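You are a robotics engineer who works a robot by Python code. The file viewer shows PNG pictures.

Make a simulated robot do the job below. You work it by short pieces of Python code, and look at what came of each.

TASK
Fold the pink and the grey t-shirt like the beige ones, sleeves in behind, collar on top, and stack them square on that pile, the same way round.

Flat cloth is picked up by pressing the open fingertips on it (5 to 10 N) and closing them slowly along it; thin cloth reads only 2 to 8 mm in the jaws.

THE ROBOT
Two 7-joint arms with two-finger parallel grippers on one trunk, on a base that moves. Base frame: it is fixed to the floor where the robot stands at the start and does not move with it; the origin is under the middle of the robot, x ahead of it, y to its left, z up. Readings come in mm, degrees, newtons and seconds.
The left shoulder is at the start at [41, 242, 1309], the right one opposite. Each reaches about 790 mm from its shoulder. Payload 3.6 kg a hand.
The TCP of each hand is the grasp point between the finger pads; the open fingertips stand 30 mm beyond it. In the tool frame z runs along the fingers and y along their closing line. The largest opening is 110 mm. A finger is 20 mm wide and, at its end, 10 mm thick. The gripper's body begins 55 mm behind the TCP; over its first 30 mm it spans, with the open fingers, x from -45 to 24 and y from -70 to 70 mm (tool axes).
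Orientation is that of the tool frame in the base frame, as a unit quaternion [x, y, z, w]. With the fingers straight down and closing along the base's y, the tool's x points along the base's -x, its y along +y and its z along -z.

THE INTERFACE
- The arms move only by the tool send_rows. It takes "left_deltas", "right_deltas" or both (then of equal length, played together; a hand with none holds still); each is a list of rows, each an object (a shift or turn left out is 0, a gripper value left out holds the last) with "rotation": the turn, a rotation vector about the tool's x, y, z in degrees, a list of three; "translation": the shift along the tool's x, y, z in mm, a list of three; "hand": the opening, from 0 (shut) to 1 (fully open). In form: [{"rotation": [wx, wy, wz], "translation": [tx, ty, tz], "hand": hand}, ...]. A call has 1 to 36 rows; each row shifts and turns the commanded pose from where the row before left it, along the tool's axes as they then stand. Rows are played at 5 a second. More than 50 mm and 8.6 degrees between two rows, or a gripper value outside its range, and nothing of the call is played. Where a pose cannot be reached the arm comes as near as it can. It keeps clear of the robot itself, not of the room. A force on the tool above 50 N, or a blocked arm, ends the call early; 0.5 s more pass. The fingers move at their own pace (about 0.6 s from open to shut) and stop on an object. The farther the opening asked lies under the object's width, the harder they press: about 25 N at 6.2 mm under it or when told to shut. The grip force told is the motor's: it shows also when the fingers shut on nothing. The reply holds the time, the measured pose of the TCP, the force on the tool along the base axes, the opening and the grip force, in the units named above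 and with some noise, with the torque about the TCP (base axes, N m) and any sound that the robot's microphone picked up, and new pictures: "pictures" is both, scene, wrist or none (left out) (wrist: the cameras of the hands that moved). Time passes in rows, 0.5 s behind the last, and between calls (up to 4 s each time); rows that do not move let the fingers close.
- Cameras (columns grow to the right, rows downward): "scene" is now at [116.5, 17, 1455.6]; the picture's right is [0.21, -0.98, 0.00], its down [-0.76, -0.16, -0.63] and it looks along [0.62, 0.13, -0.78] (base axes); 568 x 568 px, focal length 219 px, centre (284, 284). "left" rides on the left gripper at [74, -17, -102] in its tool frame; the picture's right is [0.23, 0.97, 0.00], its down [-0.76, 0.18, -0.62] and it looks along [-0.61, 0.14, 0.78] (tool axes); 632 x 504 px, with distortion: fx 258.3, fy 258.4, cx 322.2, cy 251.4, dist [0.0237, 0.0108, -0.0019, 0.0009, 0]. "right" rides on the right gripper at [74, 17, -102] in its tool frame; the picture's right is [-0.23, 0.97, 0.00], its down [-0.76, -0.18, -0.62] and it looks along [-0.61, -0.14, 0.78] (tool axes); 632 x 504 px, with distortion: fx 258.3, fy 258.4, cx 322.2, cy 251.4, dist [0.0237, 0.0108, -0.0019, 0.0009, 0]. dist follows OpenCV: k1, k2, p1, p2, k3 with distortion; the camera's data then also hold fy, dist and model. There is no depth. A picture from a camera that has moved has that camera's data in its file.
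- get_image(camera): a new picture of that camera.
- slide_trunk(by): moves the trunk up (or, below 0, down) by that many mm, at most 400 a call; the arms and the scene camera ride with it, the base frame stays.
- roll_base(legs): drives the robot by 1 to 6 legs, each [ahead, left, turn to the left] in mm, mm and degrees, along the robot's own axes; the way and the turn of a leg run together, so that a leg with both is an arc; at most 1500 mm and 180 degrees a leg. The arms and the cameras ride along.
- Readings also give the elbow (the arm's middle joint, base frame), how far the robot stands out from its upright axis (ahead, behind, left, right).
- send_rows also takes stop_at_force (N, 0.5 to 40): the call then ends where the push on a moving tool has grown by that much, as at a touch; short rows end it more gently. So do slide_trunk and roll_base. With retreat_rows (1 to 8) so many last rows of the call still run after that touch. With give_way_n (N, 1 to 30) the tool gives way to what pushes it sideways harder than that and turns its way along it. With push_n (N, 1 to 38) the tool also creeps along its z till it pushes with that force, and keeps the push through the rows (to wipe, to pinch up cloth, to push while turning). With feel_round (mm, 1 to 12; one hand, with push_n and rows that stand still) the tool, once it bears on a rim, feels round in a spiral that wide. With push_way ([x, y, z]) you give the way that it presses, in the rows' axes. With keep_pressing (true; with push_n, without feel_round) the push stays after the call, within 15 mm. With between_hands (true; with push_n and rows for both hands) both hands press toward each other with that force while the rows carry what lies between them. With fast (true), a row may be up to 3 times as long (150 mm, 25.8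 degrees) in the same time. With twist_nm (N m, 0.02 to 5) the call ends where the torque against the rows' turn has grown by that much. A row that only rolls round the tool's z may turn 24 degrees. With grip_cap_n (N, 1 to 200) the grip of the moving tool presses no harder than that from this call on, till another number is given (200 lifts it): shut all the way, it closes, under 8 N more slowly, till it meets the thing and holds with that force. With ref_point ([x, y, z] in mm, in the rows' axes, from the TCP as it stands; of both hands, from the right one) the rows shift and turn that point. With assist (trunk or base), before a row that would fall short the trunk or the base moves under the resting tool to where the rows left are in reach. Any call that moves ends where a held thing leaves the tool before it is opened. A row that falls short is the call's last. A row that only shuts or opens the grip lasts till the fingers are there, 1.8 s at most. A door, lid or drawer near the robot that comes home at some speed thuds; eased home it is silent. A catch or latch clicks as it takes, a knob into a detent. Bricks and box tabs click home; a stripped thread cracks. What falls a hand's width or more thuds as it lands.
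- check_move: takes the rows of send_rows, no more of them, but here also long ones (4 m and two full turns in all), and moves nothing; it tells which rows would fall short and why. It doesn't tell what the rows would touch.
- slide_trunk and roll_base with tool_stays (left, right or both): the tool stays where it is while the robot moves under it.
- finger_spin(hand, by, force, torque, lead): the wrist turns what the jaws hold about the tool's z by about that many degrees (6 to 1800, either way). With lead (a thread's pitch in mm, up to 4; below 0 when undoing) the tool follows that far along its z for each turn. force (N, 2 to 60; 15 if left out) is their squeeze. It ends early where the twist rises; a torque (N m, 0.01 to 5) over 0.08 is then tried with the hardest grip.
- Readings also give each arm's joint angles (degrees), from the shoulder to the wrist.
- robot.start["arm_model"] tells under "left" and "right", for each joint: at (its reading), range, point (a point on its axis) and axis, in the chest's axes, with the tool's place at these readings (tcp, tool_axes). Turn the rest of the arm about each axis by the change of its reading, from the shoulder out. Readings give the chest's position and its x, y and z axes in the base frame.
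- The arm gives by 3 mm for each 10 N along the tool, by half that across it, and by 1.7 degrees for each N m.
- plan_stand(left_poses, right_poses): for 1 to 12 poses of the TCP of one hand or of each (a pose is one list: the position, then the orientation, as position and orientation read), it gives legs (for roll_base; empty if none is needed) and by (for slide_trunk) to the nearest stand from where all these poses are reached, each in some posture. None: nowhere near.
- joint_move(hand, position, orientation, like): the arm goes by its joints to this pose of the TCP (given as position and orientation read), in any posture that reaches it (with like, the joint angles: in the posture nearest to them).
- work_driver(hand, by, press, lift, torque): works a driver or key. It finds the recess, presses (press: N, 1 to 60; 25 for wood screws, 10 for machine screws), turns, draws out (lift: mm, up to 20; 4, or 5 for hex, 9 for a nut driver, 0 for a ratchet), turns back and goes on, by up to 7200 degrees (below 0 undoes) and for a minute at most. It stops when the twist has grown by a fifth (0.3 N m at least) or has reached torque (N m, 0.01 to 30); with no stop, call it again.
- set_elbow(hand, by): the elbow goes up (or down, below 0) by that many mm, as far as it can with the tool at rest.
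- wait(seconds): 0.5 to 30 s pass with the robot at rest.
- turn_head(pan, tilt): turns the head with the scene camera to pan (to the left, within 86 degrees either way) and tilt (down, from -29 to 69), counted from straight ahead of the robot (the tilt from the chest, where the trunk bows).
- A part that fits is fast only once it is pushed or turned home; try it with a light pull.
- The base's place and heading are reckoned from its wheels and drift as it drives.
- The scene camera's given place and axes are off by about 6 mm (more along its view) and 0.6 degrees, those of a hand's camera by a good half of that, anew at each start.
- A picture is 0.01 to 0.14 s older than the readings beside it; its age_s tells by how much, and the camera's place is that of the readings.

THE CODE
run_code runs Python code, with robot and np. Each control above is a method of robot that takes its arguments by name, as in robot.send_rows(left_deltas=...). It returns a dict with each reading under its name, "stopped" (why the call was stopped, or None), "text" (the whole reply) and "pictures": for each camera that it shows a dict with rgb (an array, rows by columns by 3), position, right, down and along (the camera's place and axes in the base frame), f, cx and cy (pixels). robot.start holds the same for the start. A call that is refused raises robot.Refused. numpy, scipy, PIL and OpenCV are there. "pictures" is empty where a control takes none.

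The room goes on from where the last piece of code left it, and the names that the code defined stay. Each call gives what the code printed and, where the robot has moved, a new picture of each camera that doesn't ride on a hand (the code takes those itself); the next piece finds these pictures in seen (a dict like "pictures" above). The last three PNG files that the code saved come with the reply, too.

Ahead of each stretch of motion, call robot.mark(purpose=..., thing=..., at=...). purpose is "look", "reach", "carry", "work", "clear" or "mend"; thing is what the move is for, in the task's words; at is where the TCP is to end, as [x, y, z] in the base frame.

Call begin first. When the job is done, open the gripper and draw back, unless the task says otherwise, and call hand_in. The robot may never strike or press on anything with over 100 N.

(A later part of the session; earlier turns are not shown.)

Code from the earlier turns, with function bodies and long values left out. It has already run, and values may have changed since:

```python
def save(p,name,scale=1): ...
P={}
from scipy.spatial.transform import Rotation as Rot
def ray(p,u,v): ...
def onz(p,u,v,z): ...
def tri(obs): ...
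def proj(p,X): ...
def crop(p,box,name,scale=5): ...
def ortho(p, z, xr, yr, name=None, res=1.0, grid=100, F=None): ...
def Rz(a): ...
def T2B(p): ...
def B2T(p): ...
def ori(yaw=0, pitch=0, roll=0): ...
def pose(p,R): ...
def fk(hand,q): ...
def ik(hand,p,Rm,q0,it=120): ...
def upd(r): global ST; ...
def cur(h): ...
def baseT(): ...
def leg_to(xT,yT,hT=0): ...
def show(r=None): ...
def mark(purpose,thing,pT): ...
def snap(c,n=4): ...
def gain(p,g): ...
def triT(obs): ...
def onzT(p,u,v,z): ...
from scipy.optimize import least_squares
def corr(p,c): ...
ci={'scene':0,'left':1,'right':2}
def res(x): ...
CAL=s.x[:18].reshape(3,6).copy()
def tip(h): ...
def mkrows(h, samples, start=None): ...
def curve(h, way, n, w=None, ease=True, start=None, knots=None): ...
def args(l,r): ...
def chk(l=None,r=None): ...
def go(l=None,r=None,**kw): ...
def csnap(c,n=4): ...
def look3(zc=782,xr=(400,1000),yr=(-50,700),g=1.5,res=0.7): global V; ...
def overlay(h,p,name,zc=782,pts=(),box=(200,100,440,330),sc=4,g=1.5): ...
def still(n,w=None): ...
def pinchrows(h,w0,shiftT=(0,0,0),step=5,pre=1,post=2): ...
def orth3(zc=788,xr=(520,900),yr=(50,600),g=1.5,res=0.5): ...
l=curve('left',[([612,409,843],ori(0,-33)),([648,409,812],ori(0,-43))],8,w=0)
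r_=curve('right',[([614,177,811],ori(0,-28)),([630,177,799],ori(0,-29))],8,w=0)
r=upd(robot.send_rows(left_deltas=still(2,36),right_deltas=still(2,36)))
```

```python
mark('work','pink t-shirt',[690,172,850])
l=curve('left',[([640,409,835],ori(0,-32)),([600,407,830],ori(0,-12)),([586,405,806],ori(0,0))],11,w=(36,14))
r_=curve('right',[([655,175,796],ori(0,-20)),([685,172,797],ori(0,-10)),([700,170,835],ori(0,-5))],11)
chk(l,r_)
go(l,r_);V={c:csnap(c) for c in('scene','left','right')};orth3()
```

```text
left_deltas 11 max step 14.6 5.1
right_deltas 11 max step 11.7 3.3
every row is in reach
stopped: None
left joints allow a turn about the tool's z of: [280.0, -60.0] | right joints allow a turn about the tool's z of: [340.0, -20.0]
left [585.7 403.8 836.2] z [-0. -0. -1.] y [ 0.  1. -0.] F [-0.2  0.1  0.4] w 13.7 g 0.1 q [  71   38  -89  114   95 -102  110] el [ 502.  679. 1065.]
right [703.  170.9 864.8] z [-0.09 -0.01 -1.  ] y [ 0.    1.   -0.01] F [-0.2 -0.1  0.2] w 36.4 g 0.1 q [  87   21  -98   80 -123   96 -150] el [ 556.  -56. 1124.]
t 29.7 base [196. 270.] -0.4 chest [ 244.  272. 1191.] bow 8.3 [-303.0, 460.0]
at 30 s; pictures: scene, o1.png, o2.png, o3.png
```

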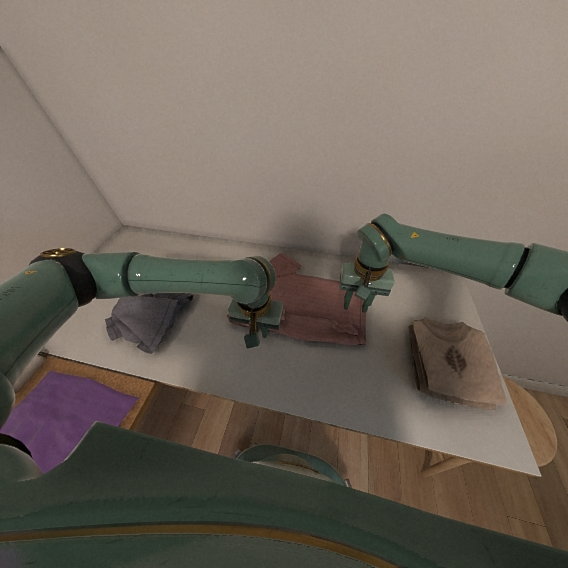

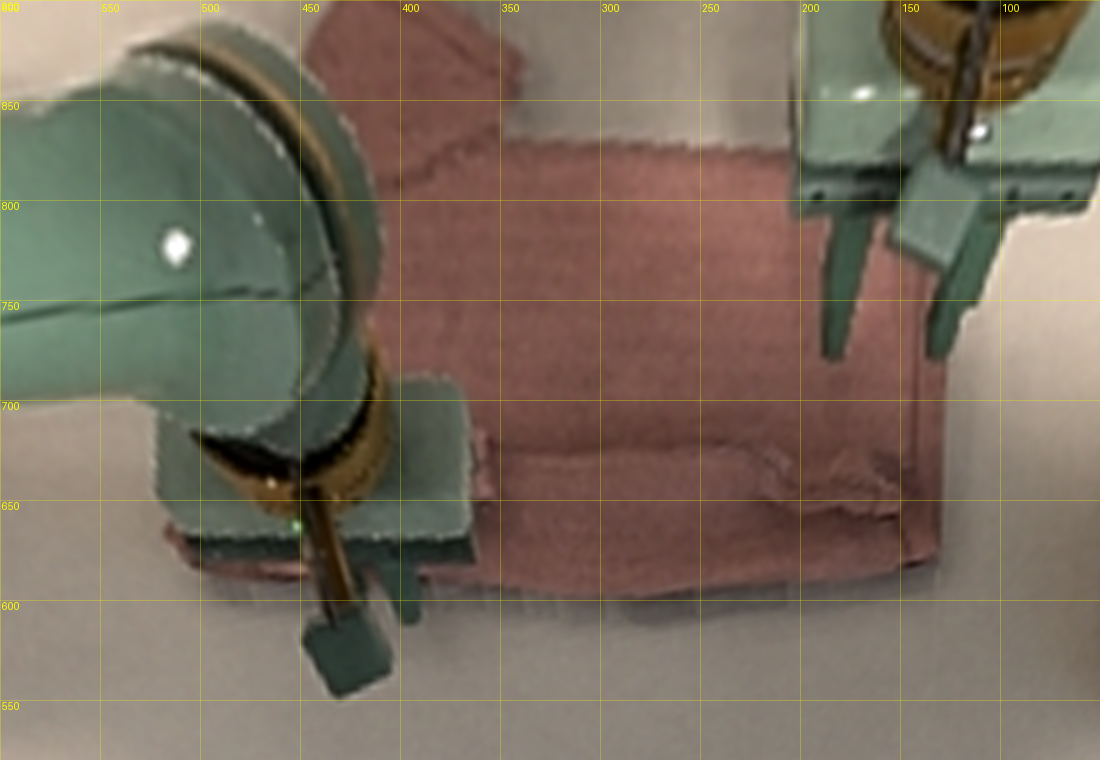

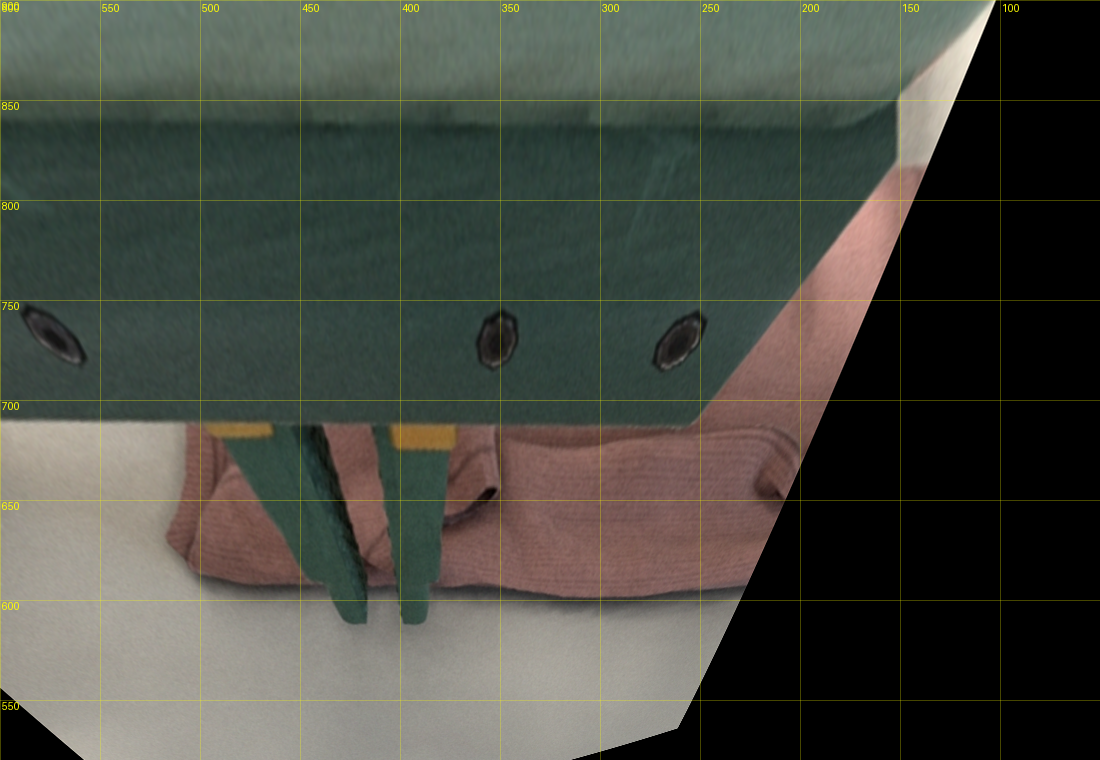

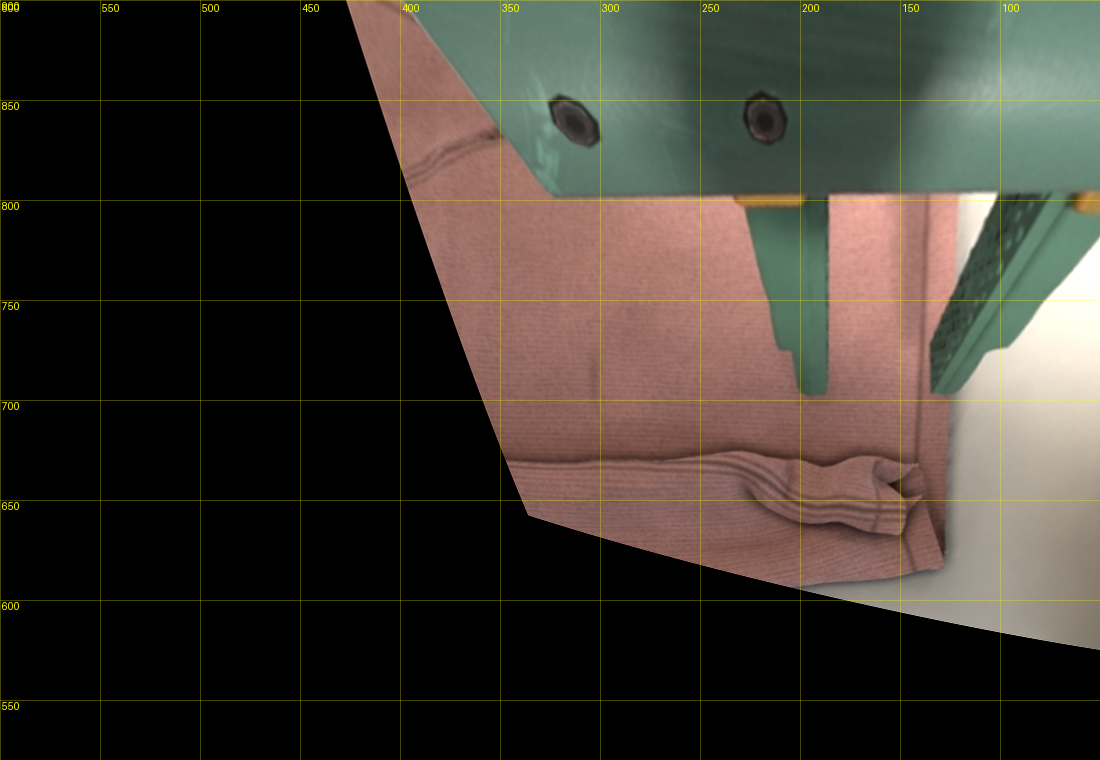

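```python
mark('work','pink t-shirt',[750,405,840])
l1=curve('left',[([590,406,797],ori(0,0))],5,w=10)
r1=curve('right',[([660,176,825],ori(0,-3)),([622,176,800],ori(0,0))],5,w=(36,20))
l2=curve('left',[([610,406,795],ori()),([650,406,791],ori()),([700,406,788],ori()),([745,406,788],ori()),([760,406,815],ori())],14,start=l1[-1][:2])
r2=curve('right',[([630,175,791],ori()),([660,173,788],ori()),([700,171,787],ori()),([720,170,790],ori()),([735,170,815],ori())],14,start=r1[-1][:2])
chk(l1+l2,r1+r2)
go(l1+l2,r1+r2);V={c:csnap(c) for c in('scene','left','right')};orth3()
```

```text
left_deltas 19 max step 17.8 0.1
right_deltas 19 max step 21.9 1.4
every row is in reach
stopped: None
left joints allow a turn about the tool's z of: [250.0, -90.0] | right joints allow a turn about the tool's z of: [340.0, -20.0]
left [759.6 407.5 844.6] z [-0.  0. -1.] y [0. 1. 0.] F [-0.3  0.1  0.2] w 9.4 g 0.0 q [  76   21  -80   69  101 -101   79] el [ 547.  598. 1077.]
right [735.4 169.4 844.5] z [ 0.  0. -1.] y [0. 1. 0.] F [-0.4 -0.1 -0.3] w 20.2 g 0.0 q [  85   19  -98   74 -125   89 -150] el [ 557.  -47. 1114.]
t 34.0 base [196. 270.] -0.4 chest [ 245.  272. 1190.] bow 8.3 [-303.0, 460.0]
at 34 s; pictures: scene, o1.png, o2.png, o3.png
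```

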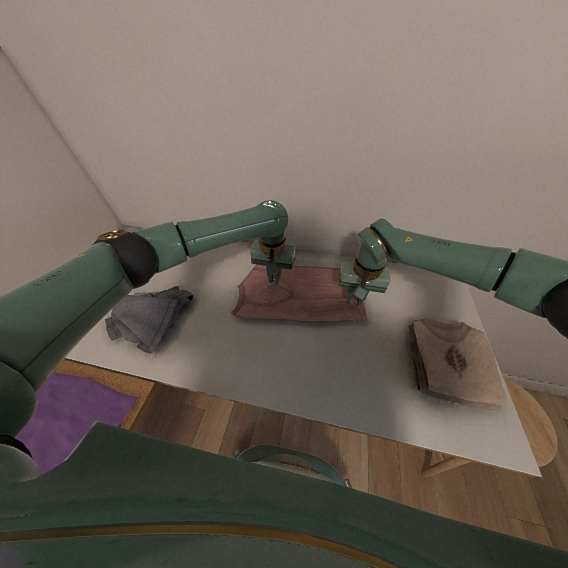

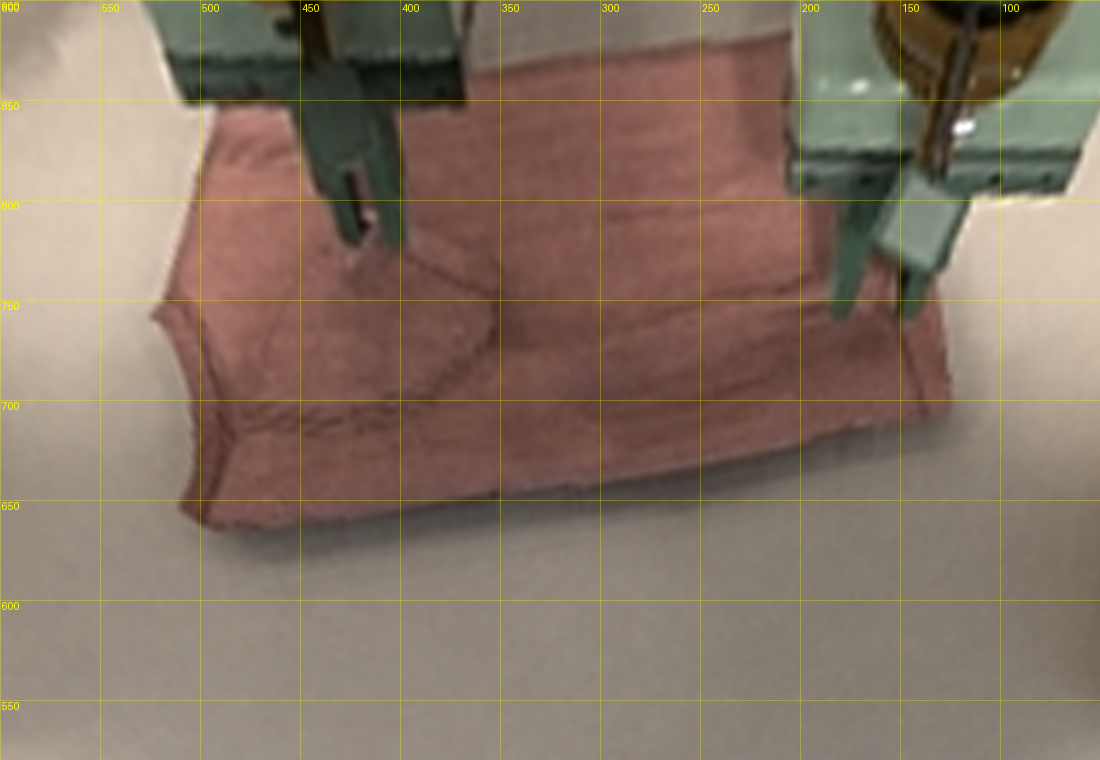

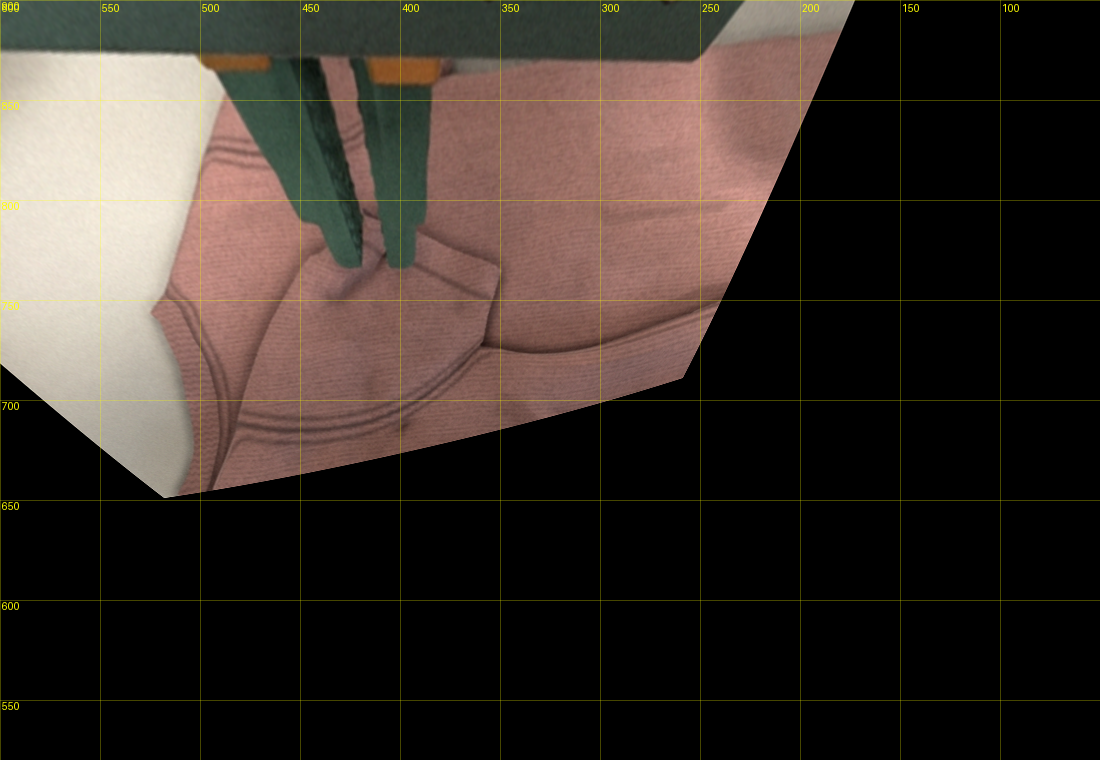

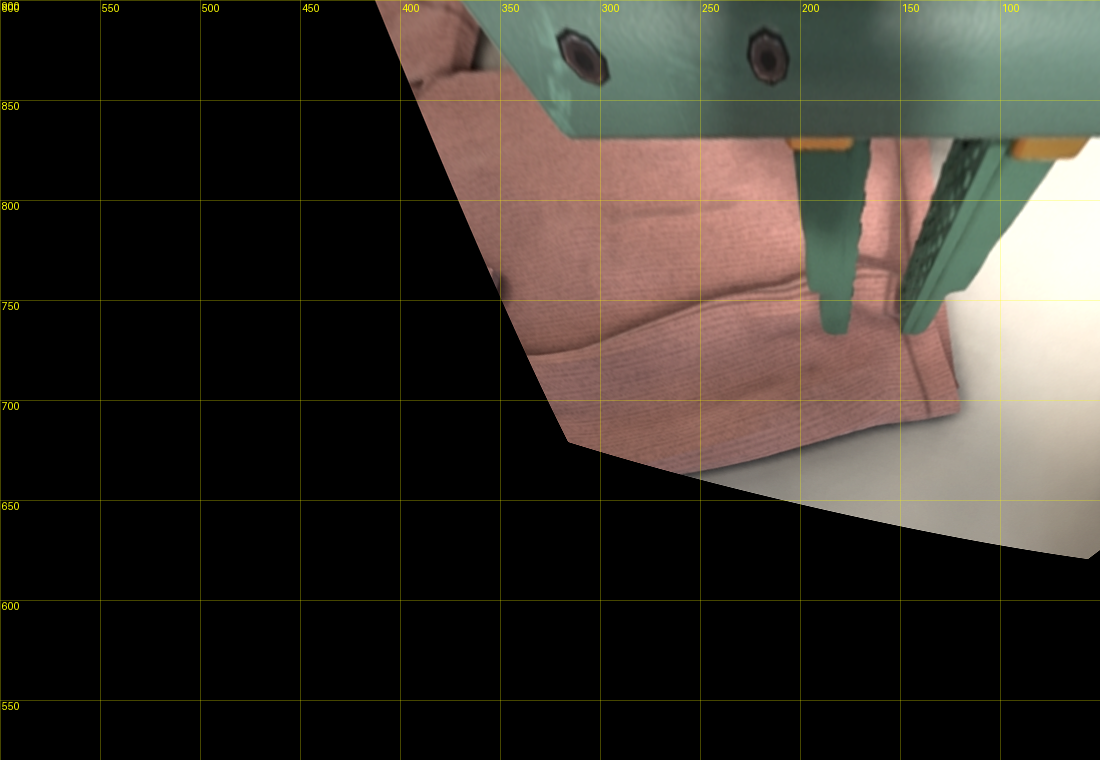

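```python
mark('mend','pink t-shirt',[650,407,815])
l=curve('left',[([742,407,790],ori())],4,w=(10,40))
r_=curve('right',[([730,185,791],ori())],4,w=(20,40))
go(l,r_)
pl,pr=tip('left')[0],tip('right')[0]
l=[(pl,tip('left')[1],None)]*2+curve('left',[(pl+[-95,0,0],ori(-7))],10)
r_=[(pr,tip('right')[1],None)]*2+curve('right',[(pr+[-125,0,0],ori(-7))],10)
go(l,r_,push_n=2.5)
V={c:csnap(c) for c in('scene','left','right')};orth3(xr=(480,960))
```

```text
stopped: None
left joints allow a turn about the tool's z of: [250.0, -90.0] | right joints allow a turn about the tool's z of: [340.0, -30.0]
left [742.  406.1 820.1] z [-0.  0. -1.] y [0. 1. 0.] F [0.1 0.2 0.2] w 40.3 g 0.1 q [ 73  23 -81  72  98 -98  80] el [ 539.  604. 1064.]
right [729.6 185.1 821. ] z [ 0.  0. -1.] y [0. 1. 0.] F [-0.5 -0.   0.2] w 40.3 g 0.1 q [  82   16  -98   71 -126   87 -148] el [ 557.  -31. 1099.]
t 35.6 base [196. 270.] -0.4 chest [ 245.  272. 1190.] bow 8.3 [-303.0, 460.0]
stopped: None
left joints allow a turn about the tool's z of: [260.0, -80.0] | right joints allow a turn about the tool's z of: [310.0, -70.0]
left [646.2 405.9 810.5] z [ 0. -0. -1.] y [ 0.12  0.99 -0.  ] F [ 1.1 -0.8  3. ] w 40.3 g 0.1 q [ 69  33 -86  99  94 -98  90] el [ 510.  657. 1053.]
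right [604.2 185.2 816.8] z [ 0. -0. -1.] y [ 0.12  0.99 -0.  ] F [0.6 0.7 2.5] w 40.0 g 0.1 q [  80   26 -102  104 -138   90 -118] el [ 538.  -83. 1091.]
t 38.5 base [196. 270.] -0.4 chest [ 244.  272. 1190.] bow 8.3 [-303.0, 460.0]
at 38 s; pictures: scene, o1.png, o2.png, o3.png
```

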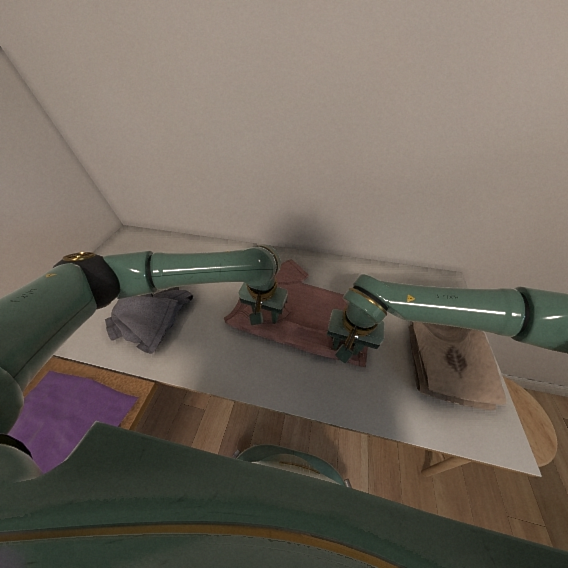

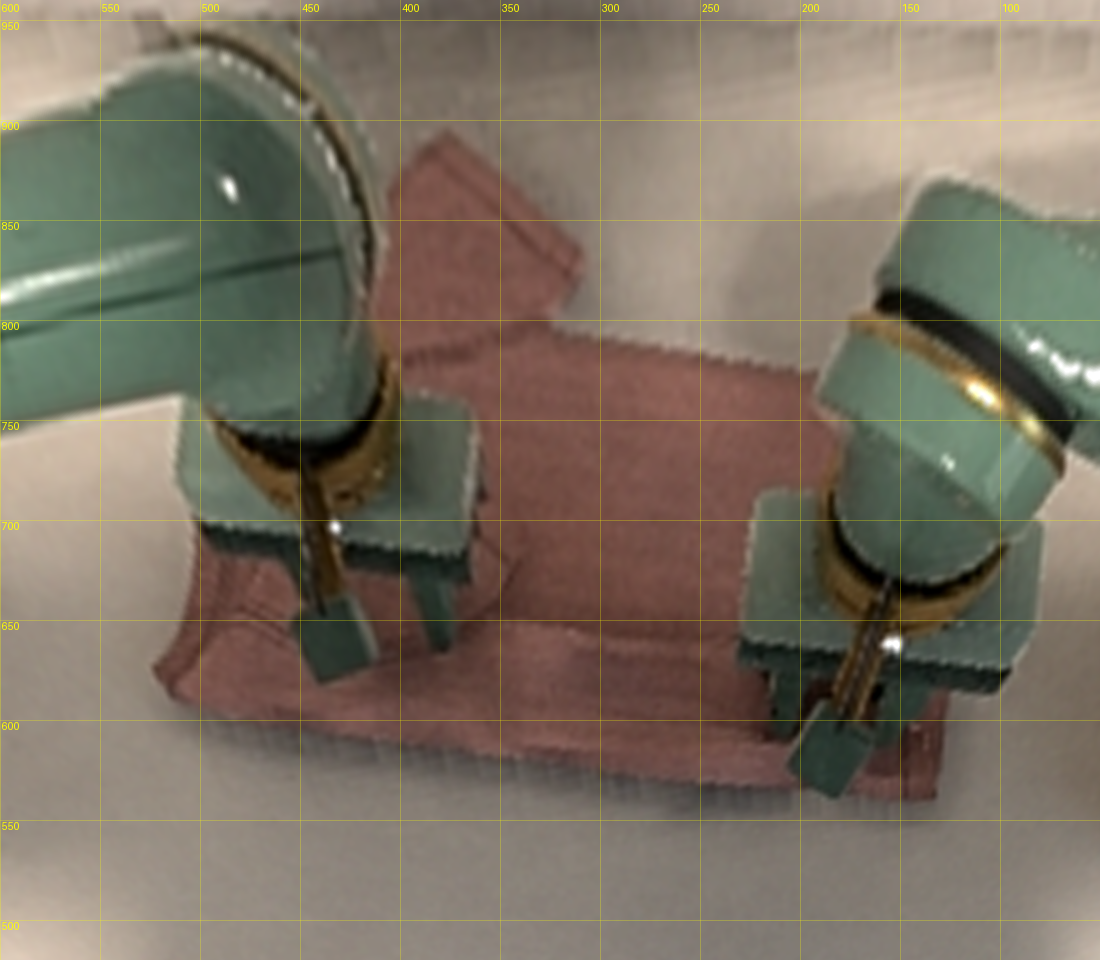

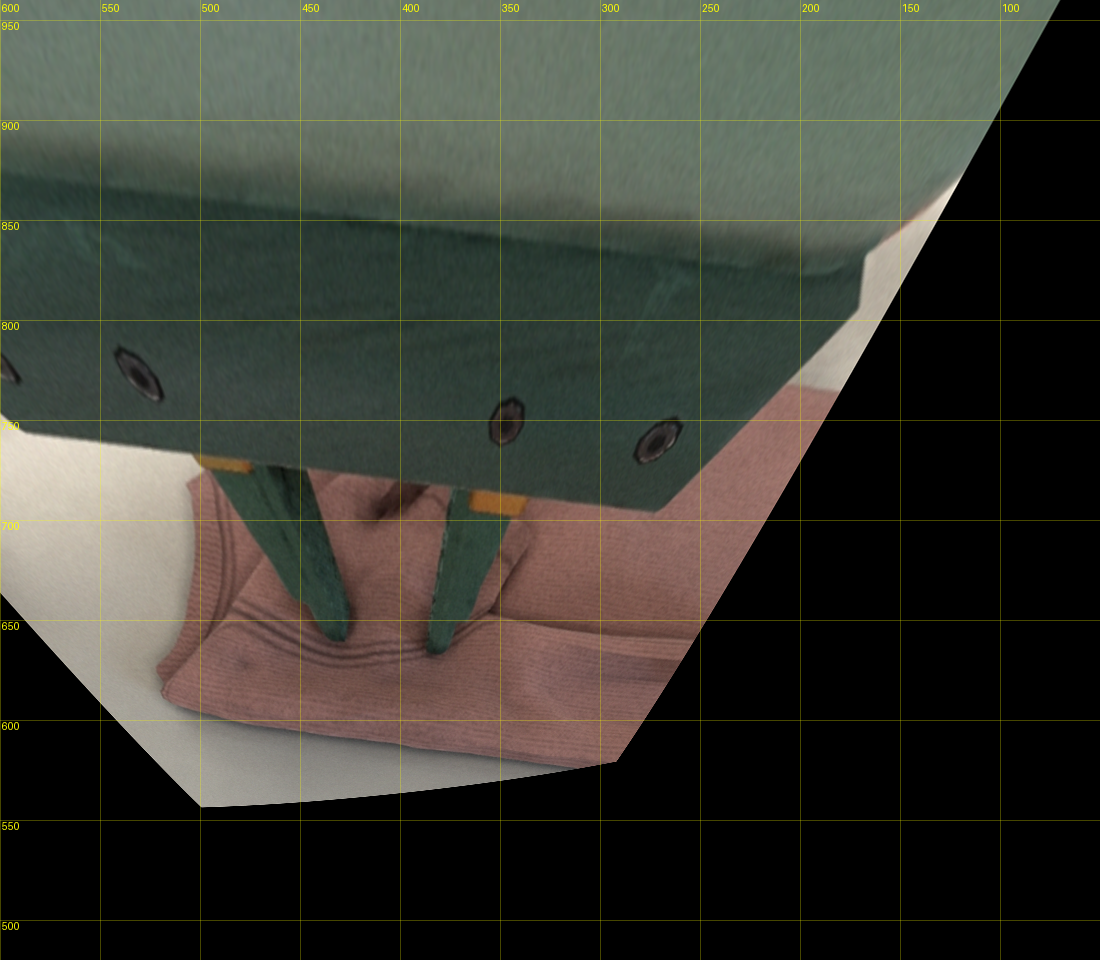

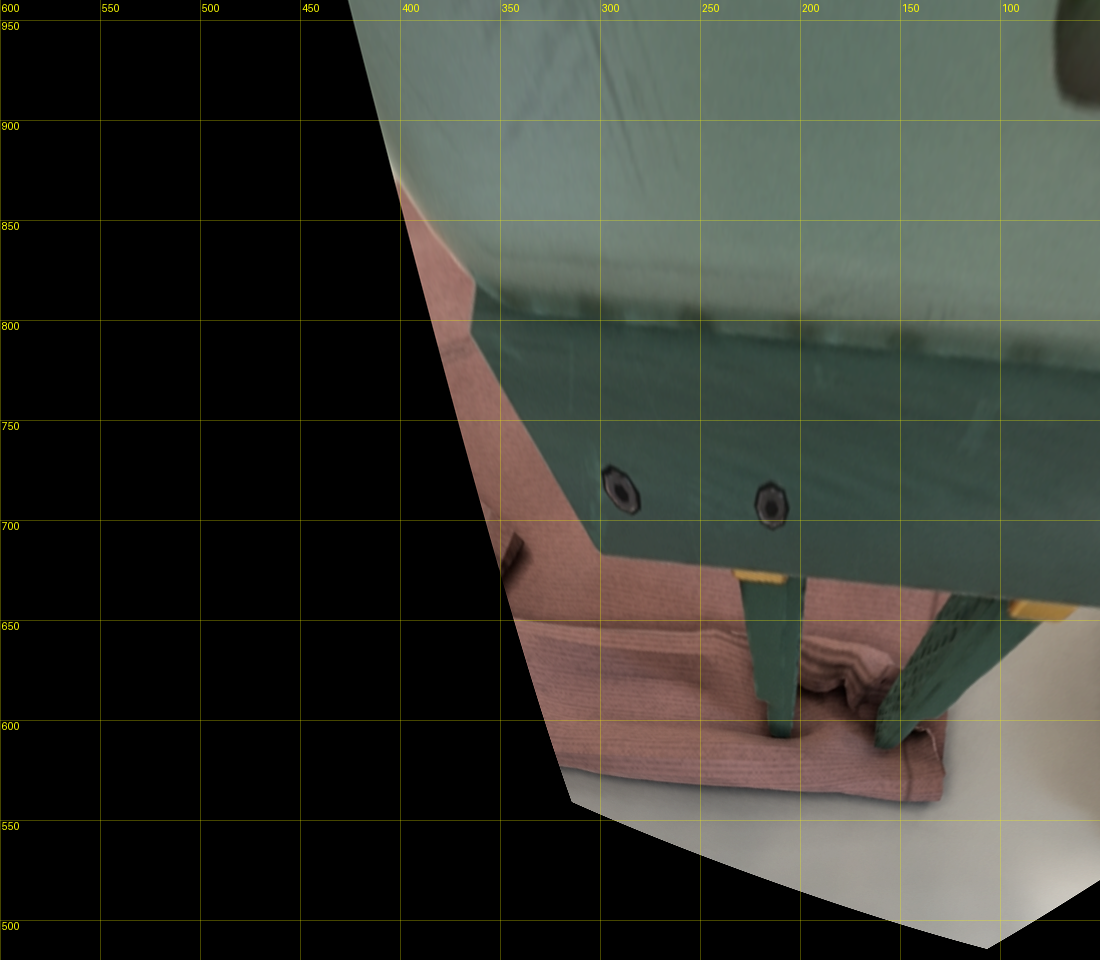

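```python
pl,pr=tip('left')[0],tip('right')[0]
mark('mend','pink t-shirt',[610,409,810])
l=curve('left',[(pl+[-36,3,0],ori(1))],5)
r_=curve('right',[(pr,ori(0))],5)
go(l,r_,push_n=3)
V={c:csnap(c) for c in('scene','left','right')};orth3(xr=(480,960))
```

```text
stopped: None
left joints allow a turn about the tool's z of: [270.0, -60.0] | right joints allow a turn about the tool's z of: [320.0, -60.0]
left [611.2 409.  811. ] z [ 0. -0. -1.] y [-0.02  1.   -0.  ] F [ 1.4 -0.5  3.3] w 40.3 g 0.0 q [ 68  36 -88 107  92 -99 104] el [ 500.  672. 1053.]
right [604.2 184.8 816.7] z [-0. -0. -1.] y [ 0.  1. -0.] F [-1.   0.1  3.4] w 40.3 g 0.1 q [  81   26 -103  104 -136   88 -124] el [ 539.  -83. 1095.]
t 40.0 base [196. 270.] -0.4 chest [ 244.  272. 1190.] bow 8.3 [-303.0, 460.0]
at 40 s; pictures: scene, o1.png, o2.png, o3.png
```

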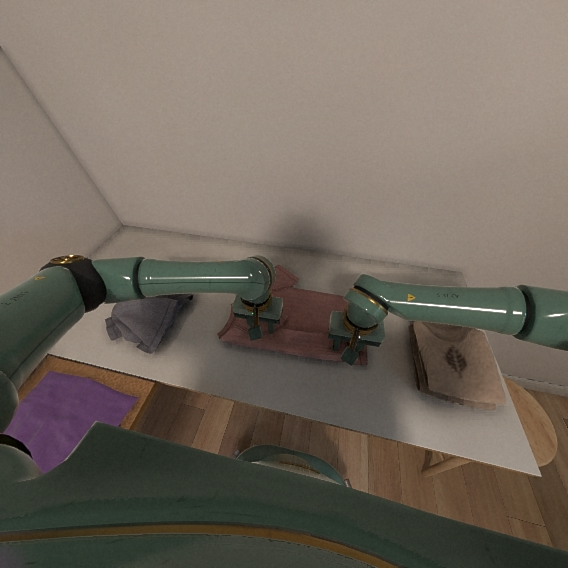

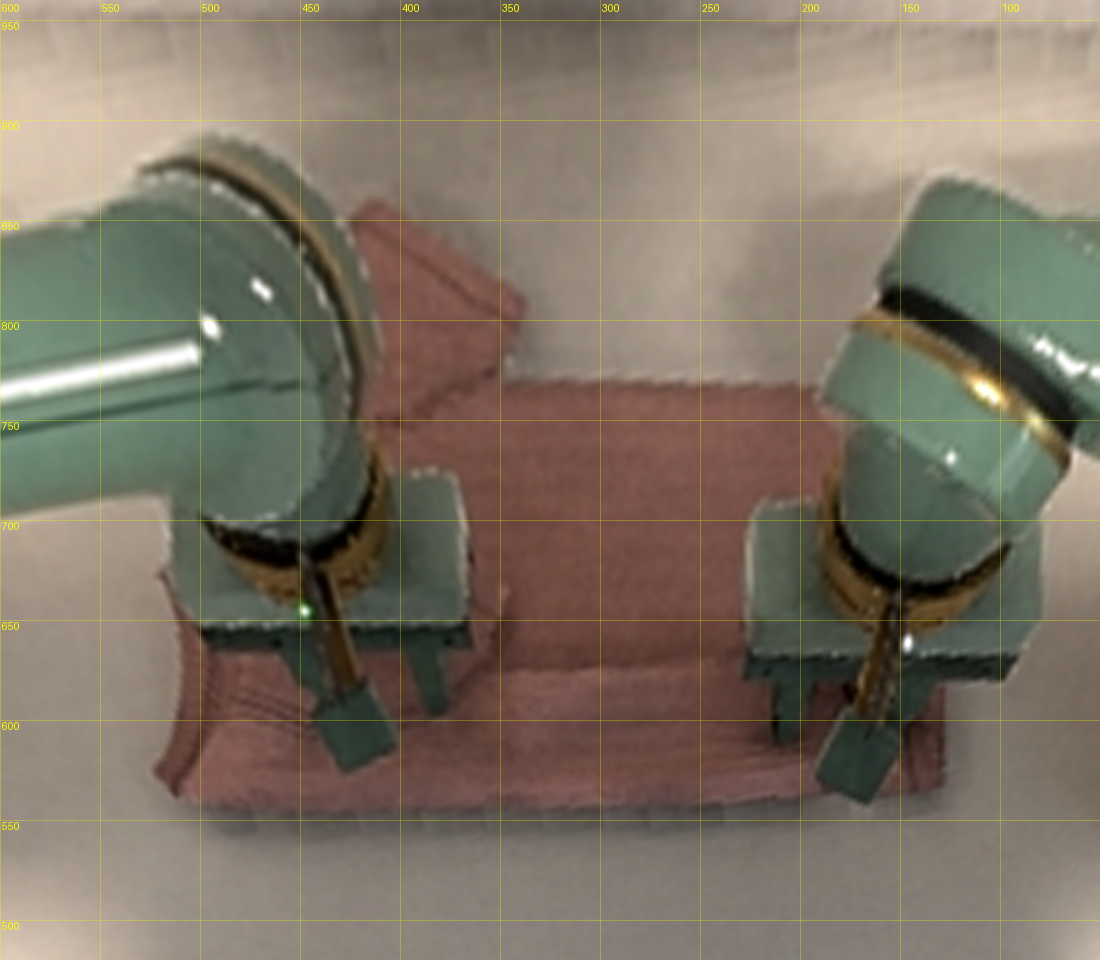

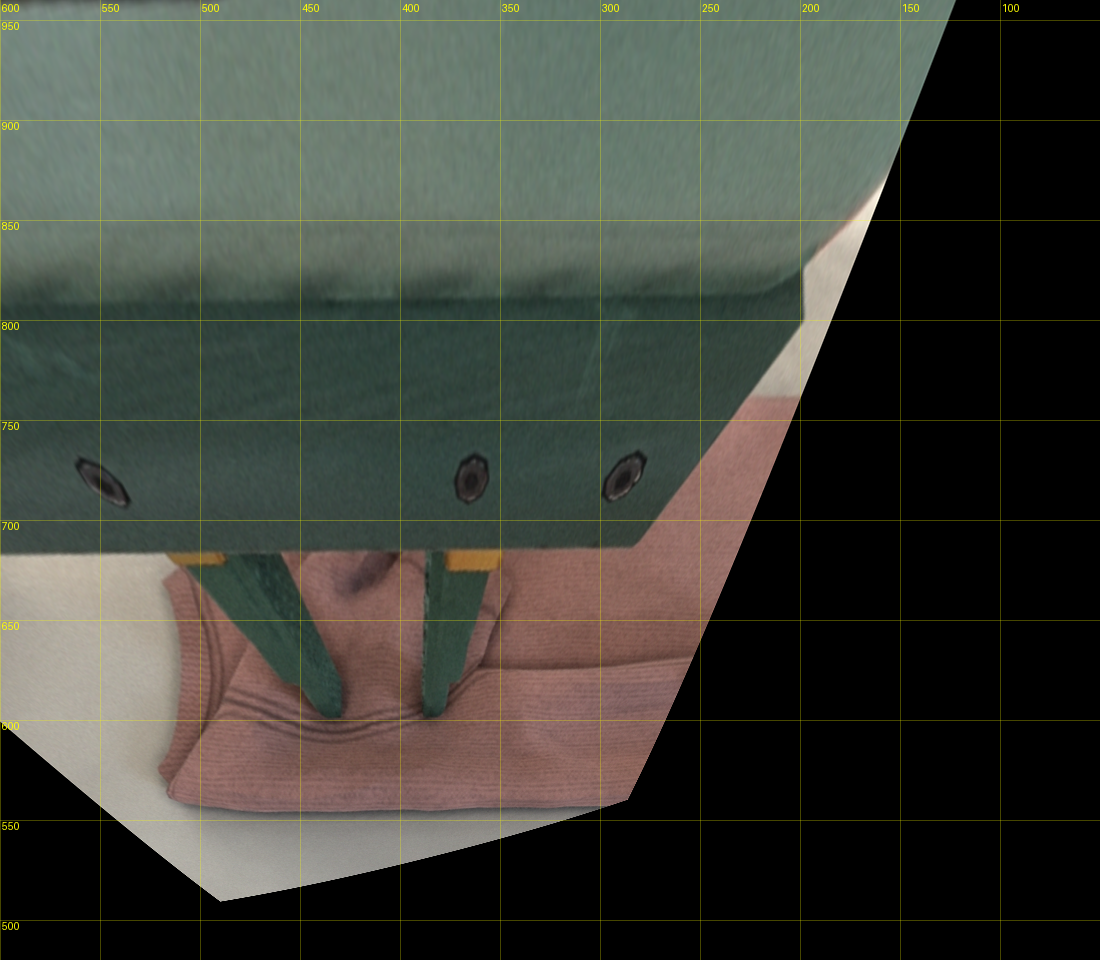

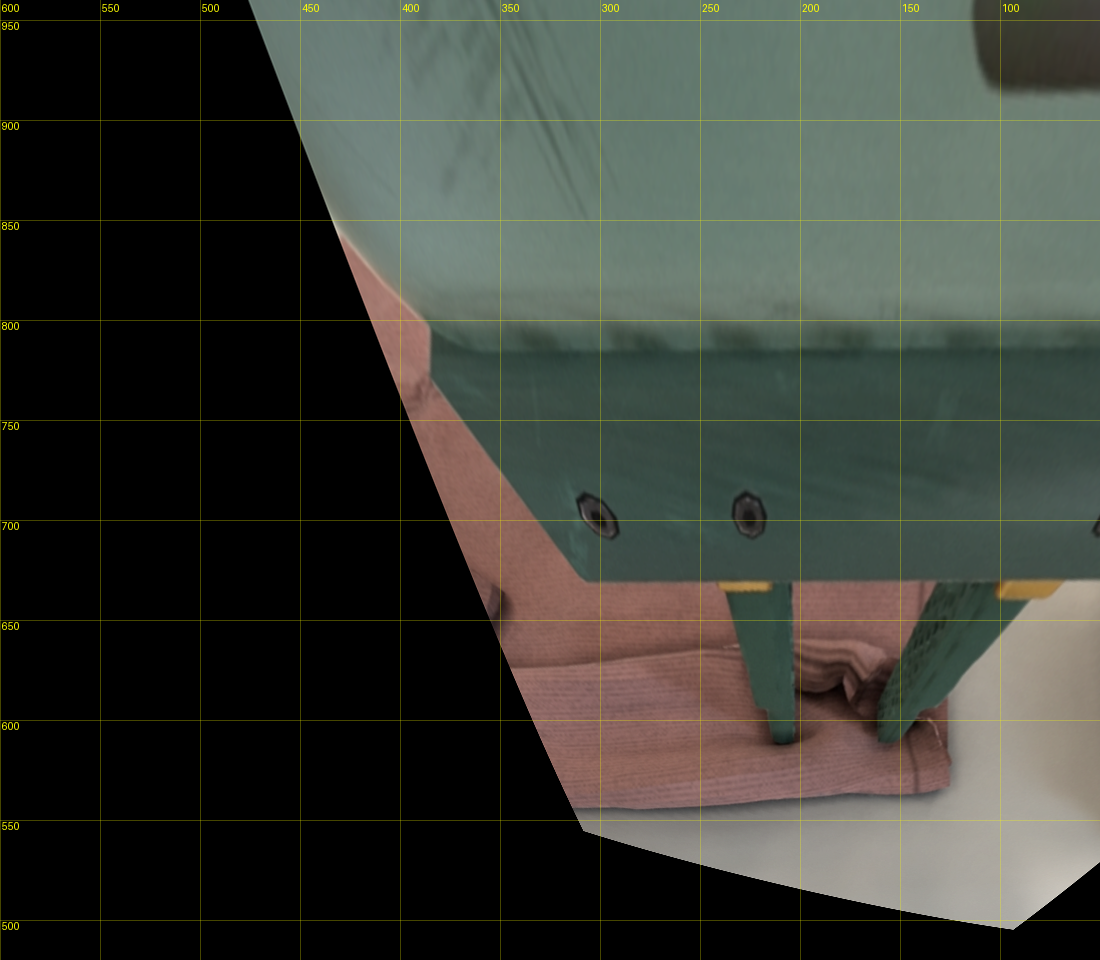

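```python
mark('reach','pink t-shirt',[827,395,830])
pl,pr=tip('left')[0],tip('right')[0]
l=curve('left',[(pl+[2,0,25],ori(-5)),([720,402,835],ori(-50)),([827,395,800],ori(-90))],16,w=(40,30))
r_=curve('right',[(pr+[3,0,10],ori(-3)),(pr+[40,-5,14],ori(-15)),([700,160,825],ori(-55)),([750,145,802],ori(-90))],16,w=(40,24))
chk(l,r_)
go(l,r_)
V={c:csnap(c) for c in('scene','left','right')};orth3(zc=783,xr=(480,960))
```

```text
left_deltas 16 max step 23.0 7.7
right_deltas 16 max step 15.6 7.7
every row is in reach
stopped: None
left joints allow a turn about the tool's z of: [130.0, -210.0] | right joints allow a turn about the tool's z of: [250.0, -110.0]
left [826.9 395.6 827.7] z [-0.    0.01 -1.  ] y [ 1.    0.01 -0.  ] F [-0.2 -0.1 -0.2] w 31.3 g 0.0 q [ 78   0 -72  24  93 -94 -37] el [ 561.  483. 1088.]
right [750.3 145.7 831.2] z [-0. -0. -1.] y [ 1.    0.01 -0.  ] F [-0.5  0.1 -0.3] w 25.6 g 0.0 q [  77   20  -86   68 -137   96  -70] el [ 545.  -49. 1080.]
t 44.5 base [196. 270.] -0.4 chest [ 245.  272. 1191.] bow 8.3 [-303.0, 460.0]
at 44 s; pictures: scene, o1.png, o2.png, o3.png
```

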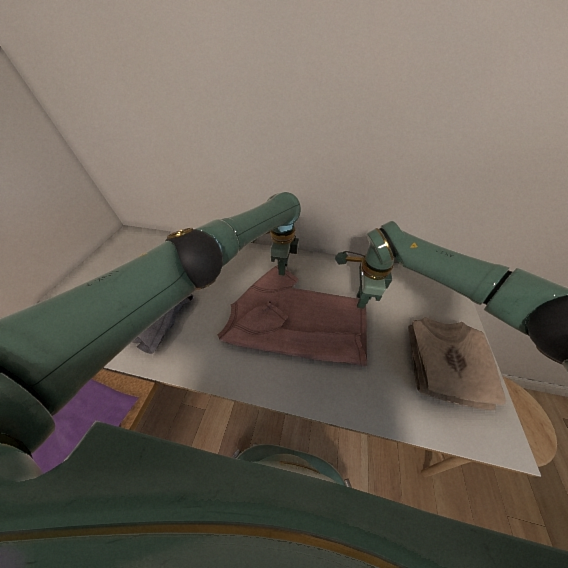

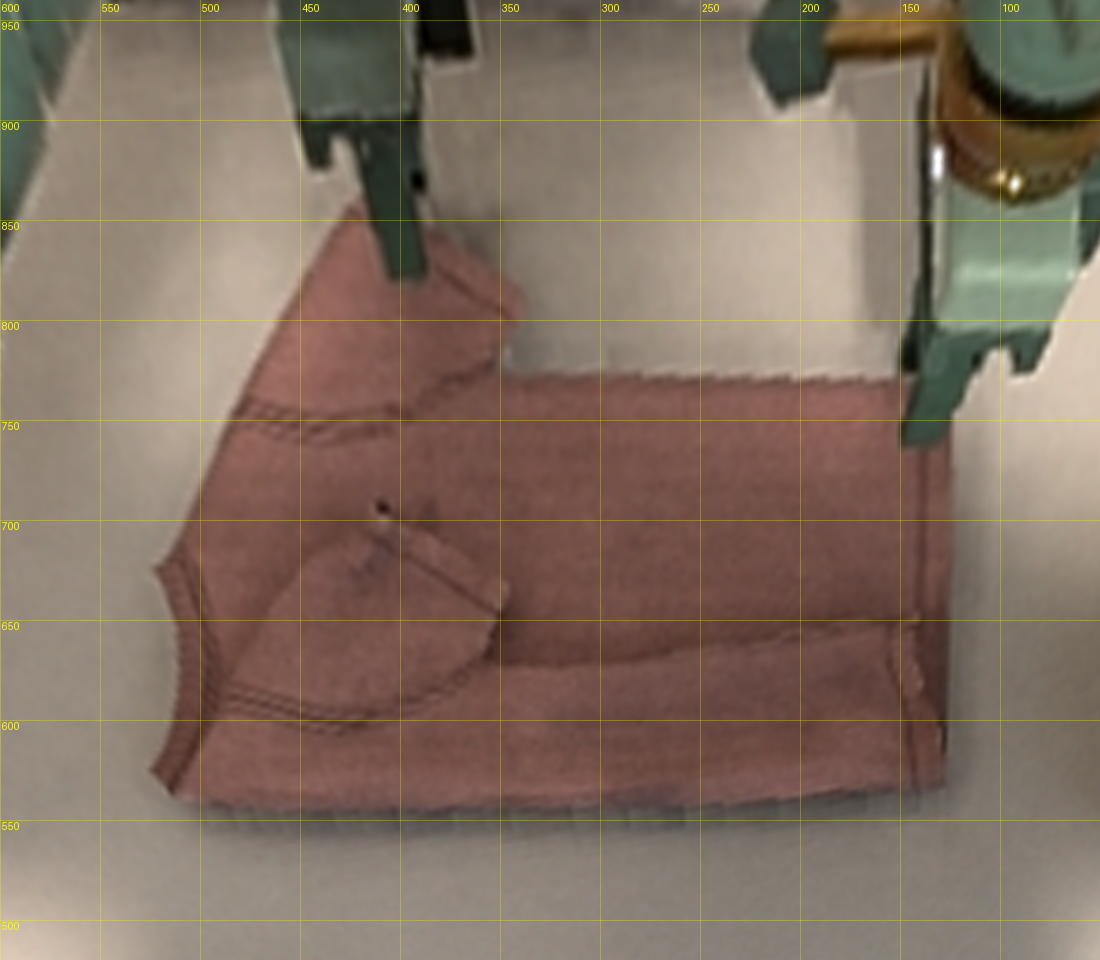

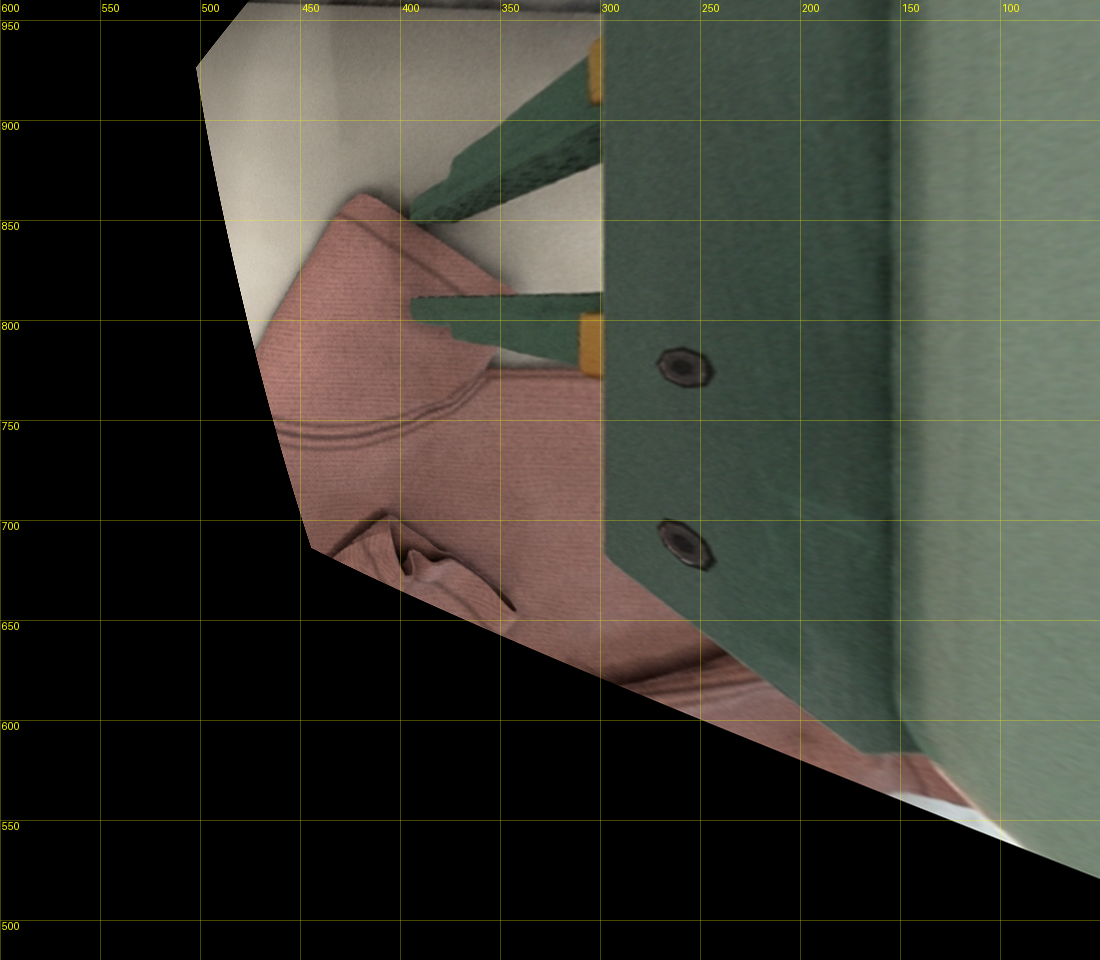

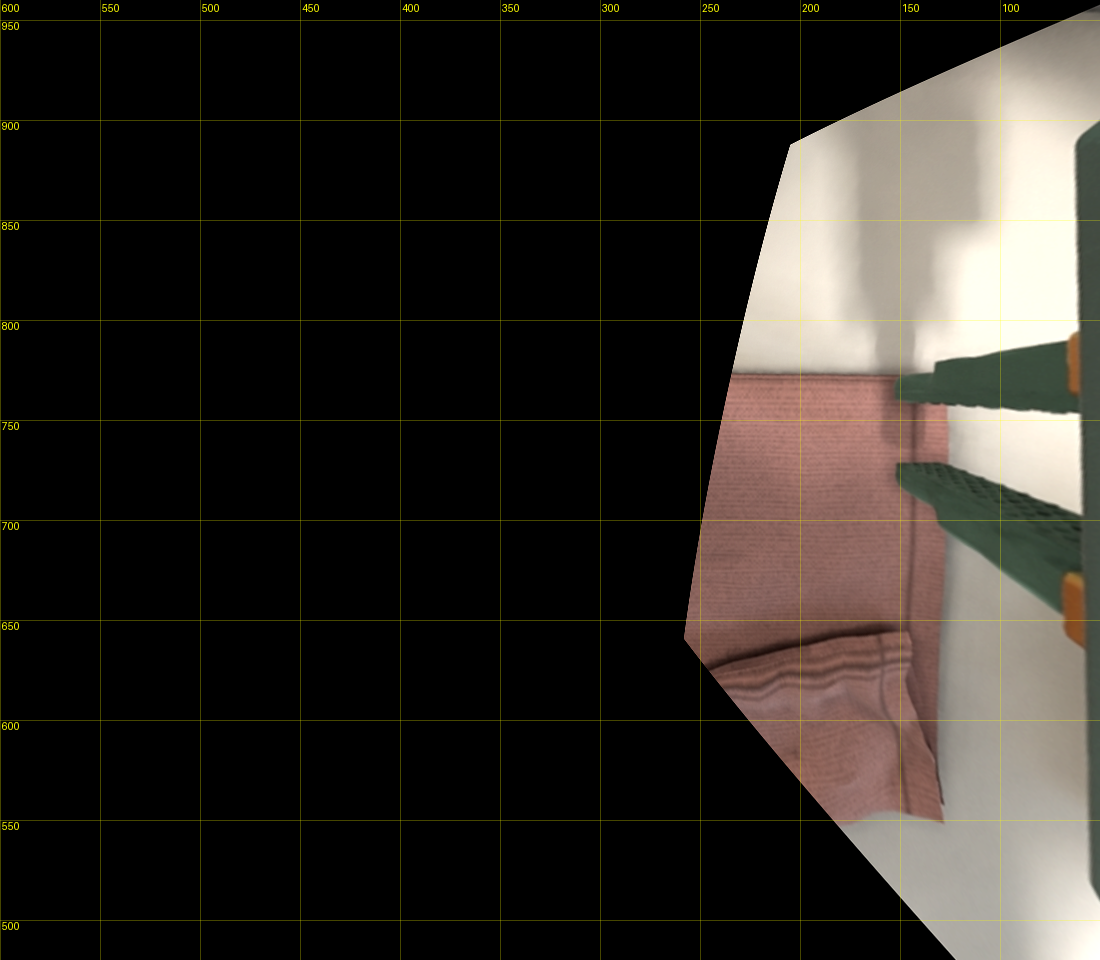

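```python
fo={'left':[((10,-55.1,30),(439,349)),((-10,-55.1,30),(440,412)),((10,55.1,30),(841,437)),((-10,55.1,30),(813,488))],
    'right':[((10,-55.1,30),(438,431)),((-10,-55.1,30),(467,483)),((10,55.1,30),(838,345)),((-10,55.1,30),(838,408))]}
CALT={}
for h in fo:
    p=P[h];R=Rot.from_quat(robot.start[h+'_orientation']);t=np.array(robot.start[h+'_position'])
    X=t+R.apply([a for a,b in fo[h]]);U=np.array([b for a,b in fo[h]])/2-0.25
    f=lambda c: np.r_[((proj(corr(p,c),X)[0]-U)/1.0).ravel(),(c-np.r_[CAL[ci[h]][:3],0,0,0])/np.array([.25,.25,.25,3,3,3])]
    s=least_squares(f,np.zeros(6));CALT[h]=s.x;print(h,s.x.round(2),s.fun[:8].round(1),(proj(p,X)[0]-U).round(1).tolist())
def csnap(c,n=4): return corr(snap(c,n),CALT[c] if c in CALT else CAL[0])
V={c:csnap(c) for c in('scene','left','right')}
overlay('left',V['left'],'left.png',781);overlay('right',V['right'],'right.png',783)
chk(curve('left',[([827,397,775],ori(-90))],3),curve('right',[([757,143,778],ori(-90))],3))
```

```text
left [ 0.1   0.14  0.04 -0.22 -1.11  5.82] [ 0.3 -0.9  0.4  2.   0.2 -1.6 -1.   0.5] [[5.0, -0.1], [4.7, 1.4], [-3.2, -2.5], [-3.6, -1.4]]
right [ 0.32  0.21 -0.1   1.71  1.42  4.51] [-0.  -1.4  0.8  0.5 -0.1 -1.  -0.4  2. ] [[7.0, 1.0], [6.9, 1.8], [1.0, 2.6], [0.7, 4.2]]
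left_deltas 3 max step 9.4 0.3
right_deltas 3 max step 10.1 0.3
every row is in reach
at 44 s; pictures: scene, left.png, right.png
```

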